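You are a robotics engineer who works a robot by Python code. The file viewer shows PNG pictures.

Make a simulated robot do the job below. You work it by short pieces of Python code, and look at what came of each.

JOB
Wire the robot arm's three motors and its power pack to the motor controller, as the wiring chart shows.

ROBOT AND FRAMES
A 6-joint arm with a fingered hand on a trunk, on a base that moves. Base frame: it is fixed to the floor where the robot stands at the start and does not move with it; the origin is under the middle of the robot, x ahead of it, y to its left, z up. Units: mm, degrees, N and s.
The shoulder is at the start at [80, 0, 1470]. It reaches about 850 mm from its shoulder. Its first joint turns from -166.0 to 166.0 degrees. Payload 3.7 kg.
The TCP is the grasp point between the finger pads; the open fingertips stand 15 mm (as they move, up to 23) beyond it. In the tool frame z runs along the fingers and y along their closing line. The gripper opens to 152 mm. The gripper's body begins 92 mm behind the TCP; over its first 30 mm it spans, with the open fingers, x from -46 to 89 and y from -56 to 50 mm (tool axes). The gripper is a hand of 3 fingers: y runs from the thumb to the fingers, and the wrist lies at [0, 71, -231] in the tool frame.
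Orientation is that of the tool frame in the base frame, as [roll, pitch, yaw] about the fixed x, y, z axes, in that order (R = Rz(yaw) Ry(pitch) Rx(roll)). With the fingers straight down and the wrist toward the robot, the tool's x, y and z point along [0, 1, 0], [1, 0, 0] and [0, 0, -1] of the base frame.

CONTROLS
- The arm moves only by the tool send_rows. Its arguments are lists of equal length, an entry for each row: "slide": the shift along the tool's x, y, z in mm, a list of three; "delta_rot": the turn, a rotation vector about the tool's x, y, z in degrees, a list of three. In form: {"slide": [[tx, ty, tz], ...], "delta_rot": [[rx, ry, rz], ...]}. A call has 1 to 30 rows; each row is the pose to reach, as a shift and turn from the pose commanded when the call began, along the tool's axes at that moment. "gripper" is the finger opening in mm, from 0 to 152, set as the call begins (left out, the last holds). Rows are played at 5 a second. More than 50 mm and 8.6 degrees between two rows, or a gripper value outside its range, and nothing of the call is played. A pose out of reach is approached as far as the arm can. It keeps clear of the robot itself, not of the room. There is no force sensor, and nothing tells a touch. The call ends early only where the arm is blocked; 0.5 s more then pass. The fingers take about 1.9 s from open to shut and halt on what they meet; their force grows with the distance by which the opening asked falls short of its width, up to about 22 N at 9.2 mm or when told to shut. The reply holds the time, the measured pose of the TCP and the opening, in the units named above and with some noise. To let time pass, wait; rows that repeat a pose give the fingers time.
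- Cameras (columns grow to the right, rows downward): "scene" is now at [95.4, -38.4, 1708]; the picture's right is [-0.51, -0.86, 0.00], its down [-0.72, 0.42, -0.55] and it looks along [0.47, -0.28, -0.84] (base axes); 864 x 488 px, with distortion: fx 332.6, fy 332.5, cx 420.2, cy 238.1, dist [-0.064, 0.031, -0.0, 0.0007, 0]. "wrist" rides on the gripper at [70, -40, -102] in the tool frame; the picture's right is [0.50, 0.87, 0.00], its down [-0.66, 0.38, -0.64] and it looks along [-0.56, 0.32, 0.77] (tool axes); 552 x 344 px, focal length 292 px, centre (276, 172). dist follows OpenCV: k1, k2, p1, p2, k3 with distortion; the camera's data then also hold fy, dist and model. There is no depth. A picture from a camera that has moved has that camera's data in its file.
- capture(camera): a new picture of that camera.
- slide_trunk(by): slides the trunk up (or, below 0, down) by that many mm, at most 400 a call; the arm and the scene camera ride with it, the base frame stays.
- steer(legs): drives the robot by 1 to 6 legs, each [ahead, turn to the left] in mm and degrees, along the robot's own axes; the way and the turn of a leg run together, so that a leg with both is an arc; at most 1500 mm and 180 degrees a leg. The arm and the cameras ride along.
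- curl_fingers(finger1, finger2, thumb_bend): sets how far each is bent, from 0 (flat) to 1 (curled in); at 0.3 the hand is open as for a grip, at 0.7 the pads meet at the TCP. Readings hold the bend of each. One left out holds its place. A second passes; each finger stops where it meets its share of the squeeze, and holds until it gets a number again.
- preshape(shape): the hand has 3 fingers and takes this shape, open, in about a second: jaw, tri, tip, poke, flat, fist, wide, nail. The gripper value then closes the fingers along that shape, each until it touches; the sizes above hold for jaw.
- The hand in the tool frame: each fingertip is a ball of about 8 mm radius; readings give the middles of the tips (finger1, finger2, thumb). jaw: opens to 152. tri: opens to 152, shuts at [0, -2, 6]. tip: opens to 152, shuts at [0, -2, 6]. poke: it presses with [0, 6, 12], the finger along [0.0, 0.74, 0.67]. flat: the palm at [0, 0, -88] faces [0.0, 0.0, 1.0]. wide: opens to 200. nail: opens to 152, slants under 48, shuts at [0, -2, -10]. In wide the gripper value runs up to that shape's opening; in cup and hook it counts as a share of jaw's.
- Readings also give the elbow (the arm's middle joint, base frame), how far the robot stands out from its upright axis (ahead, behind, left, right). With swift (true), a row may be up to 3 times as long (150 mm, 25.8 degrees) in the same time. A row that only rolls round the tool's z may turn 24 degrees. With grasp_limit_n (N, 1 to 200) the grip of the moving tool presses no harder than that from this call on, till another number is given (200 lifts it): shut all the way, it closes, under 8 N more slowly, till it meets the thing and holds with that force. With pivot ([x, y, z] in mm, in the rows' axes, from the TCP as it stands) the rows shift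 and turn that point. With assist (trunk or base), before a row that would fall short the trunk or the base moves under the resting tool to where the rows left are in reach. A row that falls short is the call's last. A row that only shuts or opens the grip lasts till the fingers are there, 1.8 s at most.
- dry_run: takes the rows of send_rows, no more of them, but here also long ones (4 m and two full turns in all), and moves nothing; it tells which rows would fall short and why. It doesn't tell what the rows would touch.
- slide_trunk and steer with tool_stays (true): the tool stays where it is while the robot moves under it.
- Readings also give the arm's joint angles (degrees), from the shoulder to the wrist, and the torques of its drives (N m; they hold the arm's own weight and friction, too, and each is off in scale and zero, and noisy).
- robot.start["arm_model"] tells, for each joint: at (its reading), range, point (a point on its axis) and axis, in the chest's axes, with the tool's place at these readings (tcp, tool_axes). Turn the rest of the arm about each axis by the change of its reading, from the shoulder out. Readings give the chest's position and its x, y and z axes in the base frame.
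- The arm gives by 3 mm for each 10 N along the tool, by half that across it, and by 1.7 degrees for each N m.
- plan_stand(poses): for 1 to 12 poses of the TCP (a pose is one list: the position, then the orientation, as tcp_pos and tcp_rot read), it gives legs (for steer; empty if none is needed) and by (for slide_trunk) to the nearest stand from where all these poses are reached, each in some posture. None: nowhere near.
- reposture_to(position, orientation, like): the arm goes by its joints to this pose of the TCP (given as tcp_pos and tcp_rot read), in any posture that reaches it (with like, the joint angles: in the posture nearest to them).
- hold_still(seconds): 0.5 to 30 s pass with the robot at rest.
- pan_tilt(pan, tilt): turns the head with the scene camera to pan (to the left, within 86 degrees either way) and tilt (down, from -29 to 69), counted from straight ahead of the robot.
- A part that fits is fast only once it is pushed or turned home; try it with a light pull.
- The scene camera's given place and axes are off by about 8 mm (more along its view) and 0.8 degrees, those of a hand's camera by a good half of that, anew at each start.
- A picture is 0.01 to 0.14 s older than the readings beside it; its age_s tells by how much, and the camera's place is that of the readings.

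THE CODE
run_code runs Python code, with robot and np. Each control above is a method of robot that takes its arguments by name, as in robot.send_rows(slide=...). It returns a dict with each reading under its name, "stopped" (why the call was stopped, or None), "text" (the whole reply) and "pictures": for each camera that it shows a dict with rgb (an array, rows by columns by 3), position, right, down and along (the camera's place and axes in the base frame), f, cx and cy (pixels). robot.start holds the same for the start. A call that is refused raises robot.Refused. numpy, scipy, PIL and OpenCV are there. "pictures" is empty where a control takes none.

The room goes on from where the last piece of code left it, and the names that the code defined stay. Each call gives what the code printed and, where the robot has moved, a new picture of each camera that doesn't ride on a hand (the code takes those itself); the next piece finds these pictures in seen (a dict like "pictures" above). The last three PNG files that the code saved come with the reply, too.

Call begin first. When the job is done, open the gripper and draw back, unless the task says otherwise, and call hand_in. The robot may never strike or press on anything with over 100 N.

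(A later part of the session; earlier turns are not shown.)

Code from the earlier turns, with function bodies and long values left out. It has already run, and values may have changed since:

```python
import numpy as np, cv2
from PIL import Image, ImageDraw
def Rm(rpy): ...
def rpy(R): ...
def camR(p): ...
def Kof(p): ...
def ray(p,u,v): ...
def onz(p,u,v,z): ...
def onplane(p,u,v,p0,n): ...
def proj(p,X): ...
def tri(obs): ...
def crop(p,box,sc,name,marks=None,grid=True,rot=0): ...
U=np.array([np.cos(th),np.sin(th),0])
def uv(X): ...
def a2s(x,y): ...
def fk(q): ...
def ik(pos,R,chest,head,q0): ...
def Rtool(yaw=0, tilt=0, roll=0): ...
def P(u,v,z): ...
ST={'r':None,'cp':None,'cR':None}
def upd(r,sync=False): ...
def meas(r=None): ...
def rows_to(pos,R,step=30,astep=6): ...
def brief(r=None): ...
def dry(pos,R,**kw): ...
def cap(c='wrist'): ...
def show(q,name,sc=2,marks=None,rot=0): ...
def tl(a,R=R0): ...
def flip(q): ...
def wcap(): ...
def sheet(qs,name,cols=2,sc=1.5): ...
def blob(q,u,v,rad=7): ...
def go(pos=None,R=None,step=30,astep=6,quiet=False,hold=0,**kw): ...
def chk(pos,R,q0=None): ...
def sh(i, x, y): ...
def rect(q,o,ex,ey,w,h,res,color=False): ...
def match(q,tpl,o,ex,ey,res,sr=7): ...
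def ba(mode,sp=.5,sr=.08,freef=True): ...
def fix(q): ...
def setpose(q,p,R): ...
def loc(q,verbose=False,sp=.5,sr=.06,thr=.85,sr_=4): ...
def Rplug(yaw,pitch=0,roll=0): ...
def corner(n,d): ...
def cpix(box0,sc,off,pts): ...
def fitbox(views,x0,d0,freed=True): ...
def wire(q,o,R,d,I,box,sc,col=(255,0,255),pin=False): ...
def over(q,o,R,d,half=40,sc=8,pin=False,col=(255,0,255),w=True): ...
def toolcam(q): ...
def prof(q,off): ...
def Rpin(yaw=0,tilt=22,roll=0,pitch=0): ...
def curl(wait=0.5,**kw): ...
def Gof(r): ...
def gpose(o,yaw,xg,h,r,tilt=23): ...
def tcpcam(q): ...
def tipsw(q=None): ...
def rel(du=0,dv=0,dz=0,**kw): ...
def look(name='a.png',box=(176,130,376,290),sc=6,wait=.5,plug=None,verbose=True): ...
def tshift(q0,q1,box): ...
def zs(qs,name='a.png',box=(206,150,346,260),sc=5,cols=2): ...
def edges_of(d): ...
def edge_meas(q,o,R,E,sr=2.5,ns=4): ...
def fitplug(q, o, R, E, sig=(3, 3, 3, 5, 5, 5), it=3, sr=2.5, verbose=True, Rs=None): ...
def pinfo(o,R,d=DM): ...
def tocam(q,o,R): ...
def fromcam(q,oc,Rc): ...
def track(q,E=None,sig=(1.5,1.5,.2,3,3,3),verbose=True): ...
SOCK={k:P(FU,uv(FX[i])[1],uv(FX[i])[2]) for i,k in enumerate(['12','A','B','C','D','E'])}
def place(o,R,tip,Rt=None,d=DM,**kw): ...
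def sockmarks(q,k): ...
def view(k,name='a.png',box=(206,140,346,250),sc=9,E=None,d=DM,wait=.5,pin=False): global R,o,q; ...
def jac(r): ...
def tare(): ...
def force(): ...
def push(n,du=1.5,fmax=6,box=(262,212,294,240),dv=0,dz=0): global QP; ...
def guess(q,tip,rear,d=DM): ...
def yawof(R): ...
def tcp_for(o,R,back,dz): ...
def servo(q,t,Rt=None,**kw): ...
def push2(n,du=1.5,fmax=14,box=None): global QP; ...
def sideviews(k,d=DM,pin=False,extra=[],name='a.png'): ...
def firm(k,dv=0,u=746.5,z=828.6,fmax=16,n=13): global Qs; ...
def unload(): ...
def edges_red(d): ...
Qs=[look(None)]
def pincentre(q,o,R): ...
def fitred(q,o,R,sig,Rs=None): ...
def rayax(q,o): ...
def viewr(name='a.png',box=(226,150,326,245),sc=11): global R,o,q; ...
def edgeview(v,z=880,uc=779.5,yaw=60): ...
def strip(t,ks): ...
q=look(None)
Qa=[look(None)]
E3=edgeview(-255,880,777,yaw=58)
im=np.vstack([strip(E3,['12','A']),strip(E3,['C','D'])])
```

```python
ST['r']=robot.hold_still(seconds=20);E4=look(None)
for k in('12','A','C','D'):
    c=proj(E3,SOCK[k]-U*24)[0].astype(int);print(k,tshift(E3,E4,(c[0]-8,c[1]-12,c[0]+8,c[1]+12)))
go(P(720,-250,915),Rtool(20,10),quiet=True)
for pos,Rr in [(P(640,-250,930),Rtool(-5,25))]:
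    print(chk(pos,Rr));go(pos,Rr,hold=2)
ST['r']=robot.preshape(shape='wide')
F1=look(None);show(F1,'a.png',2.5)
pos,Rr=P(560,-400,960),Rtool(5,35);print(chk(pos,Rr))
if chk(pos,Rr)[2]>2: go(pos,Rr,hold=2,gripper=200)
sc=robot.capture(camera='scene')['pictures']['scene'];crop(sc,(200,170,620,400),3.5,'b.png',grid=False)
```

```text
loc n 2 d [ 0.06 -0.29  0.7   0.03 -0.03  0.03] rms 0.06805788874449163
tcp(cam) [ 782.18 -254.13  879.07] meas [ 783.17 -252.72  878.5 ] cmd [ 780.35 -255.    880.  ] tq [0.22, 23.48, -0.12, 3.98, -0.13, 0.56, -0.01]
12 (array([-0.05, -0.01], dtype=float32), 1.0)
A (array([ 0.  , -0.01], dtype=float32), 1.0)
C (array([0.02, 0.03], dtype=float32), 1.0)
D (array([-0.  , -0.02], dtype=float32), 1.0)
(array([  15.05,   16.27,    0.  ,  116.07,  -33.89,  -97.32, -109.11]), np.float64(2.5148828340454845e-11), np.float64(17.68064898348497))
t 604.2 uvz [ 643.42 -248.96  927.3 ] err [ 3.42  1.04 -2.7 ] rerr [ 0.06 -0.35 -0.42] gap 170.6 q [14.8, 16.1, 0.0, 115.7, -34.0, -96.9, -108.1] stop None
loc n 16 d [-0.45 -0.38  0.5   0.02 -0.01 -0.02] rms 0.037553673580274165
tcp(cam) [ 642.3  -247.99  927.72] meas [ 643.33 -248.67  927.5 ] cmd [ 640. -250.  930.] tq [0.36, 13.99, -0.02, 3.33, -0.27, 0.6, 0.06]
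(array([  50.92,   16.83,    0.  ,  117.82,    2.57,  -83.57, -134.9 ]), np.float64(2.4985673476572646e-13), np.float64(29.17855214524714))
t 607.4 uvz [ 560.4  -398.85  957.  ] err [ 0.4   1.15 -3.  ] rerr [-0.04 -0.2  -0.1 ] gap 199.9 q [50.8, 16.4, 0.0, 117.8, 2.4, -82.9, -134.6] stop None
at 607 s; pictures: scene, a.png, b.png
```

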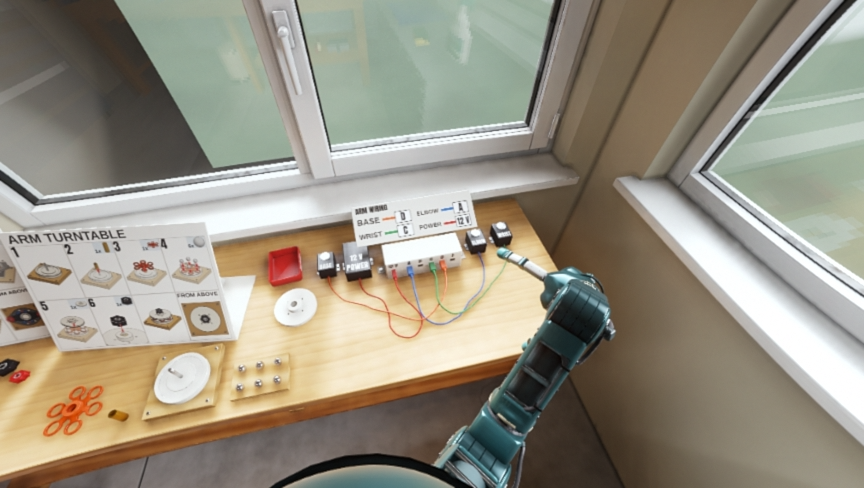

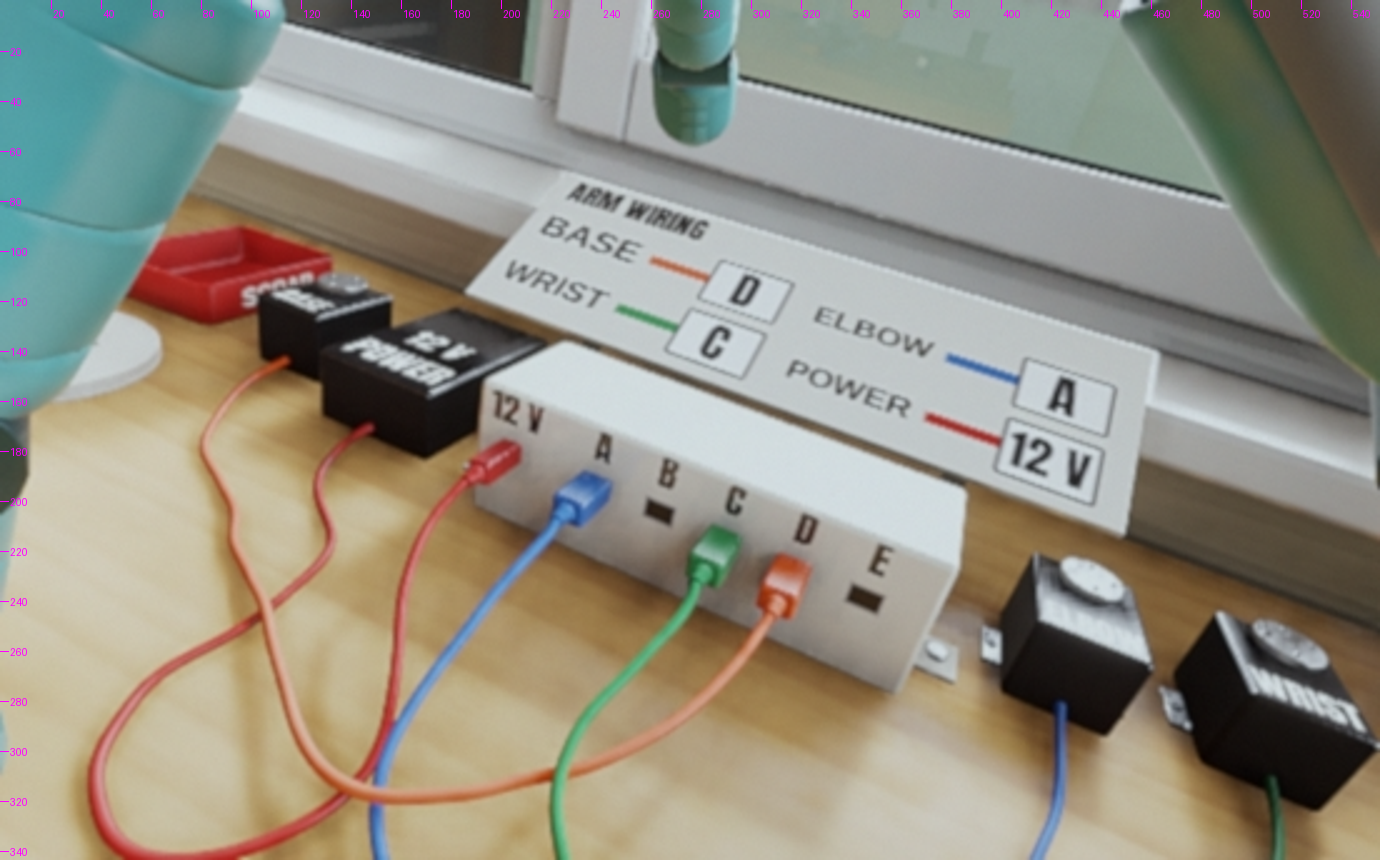

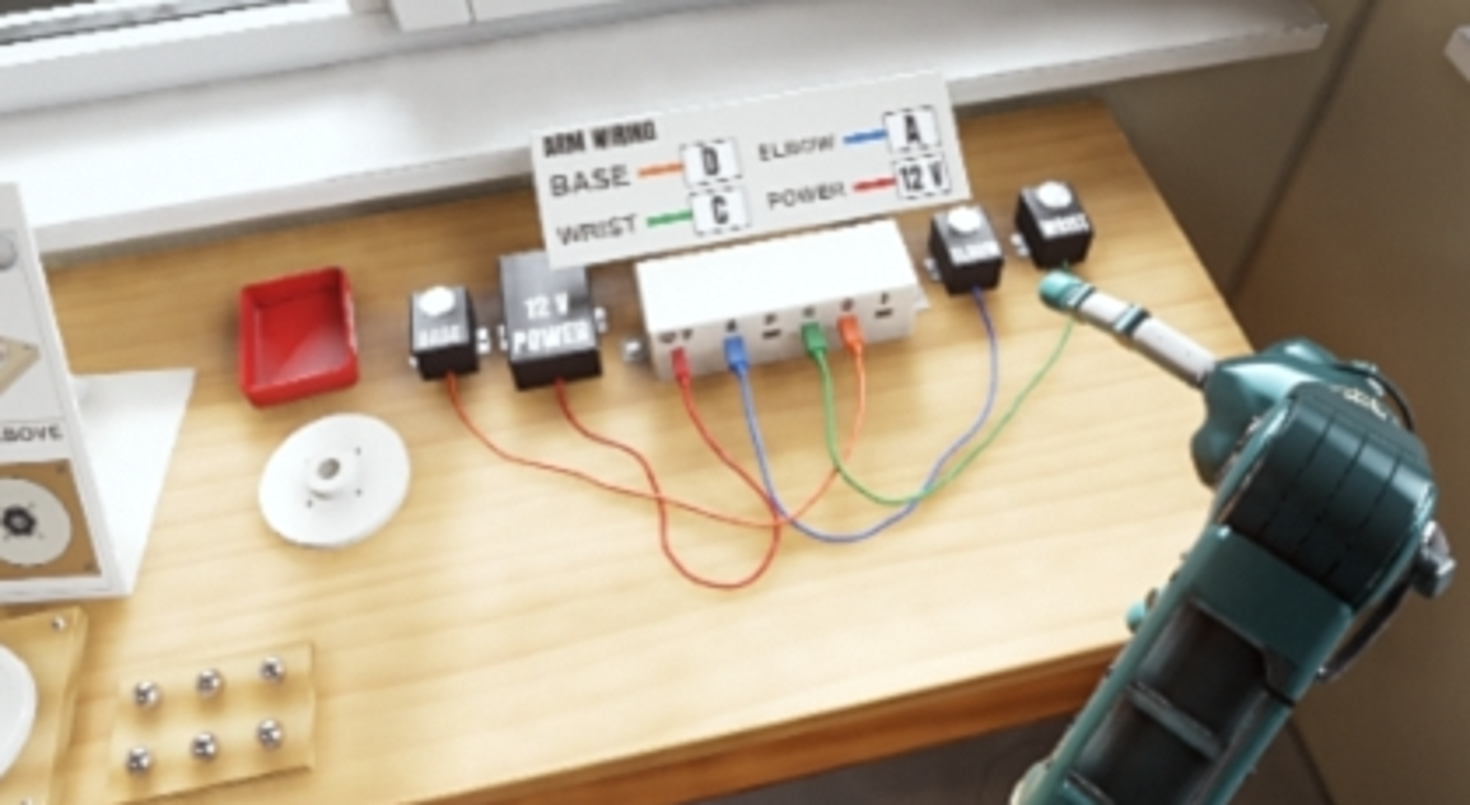

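Request:
hand_in()

```text
Handed in.
```

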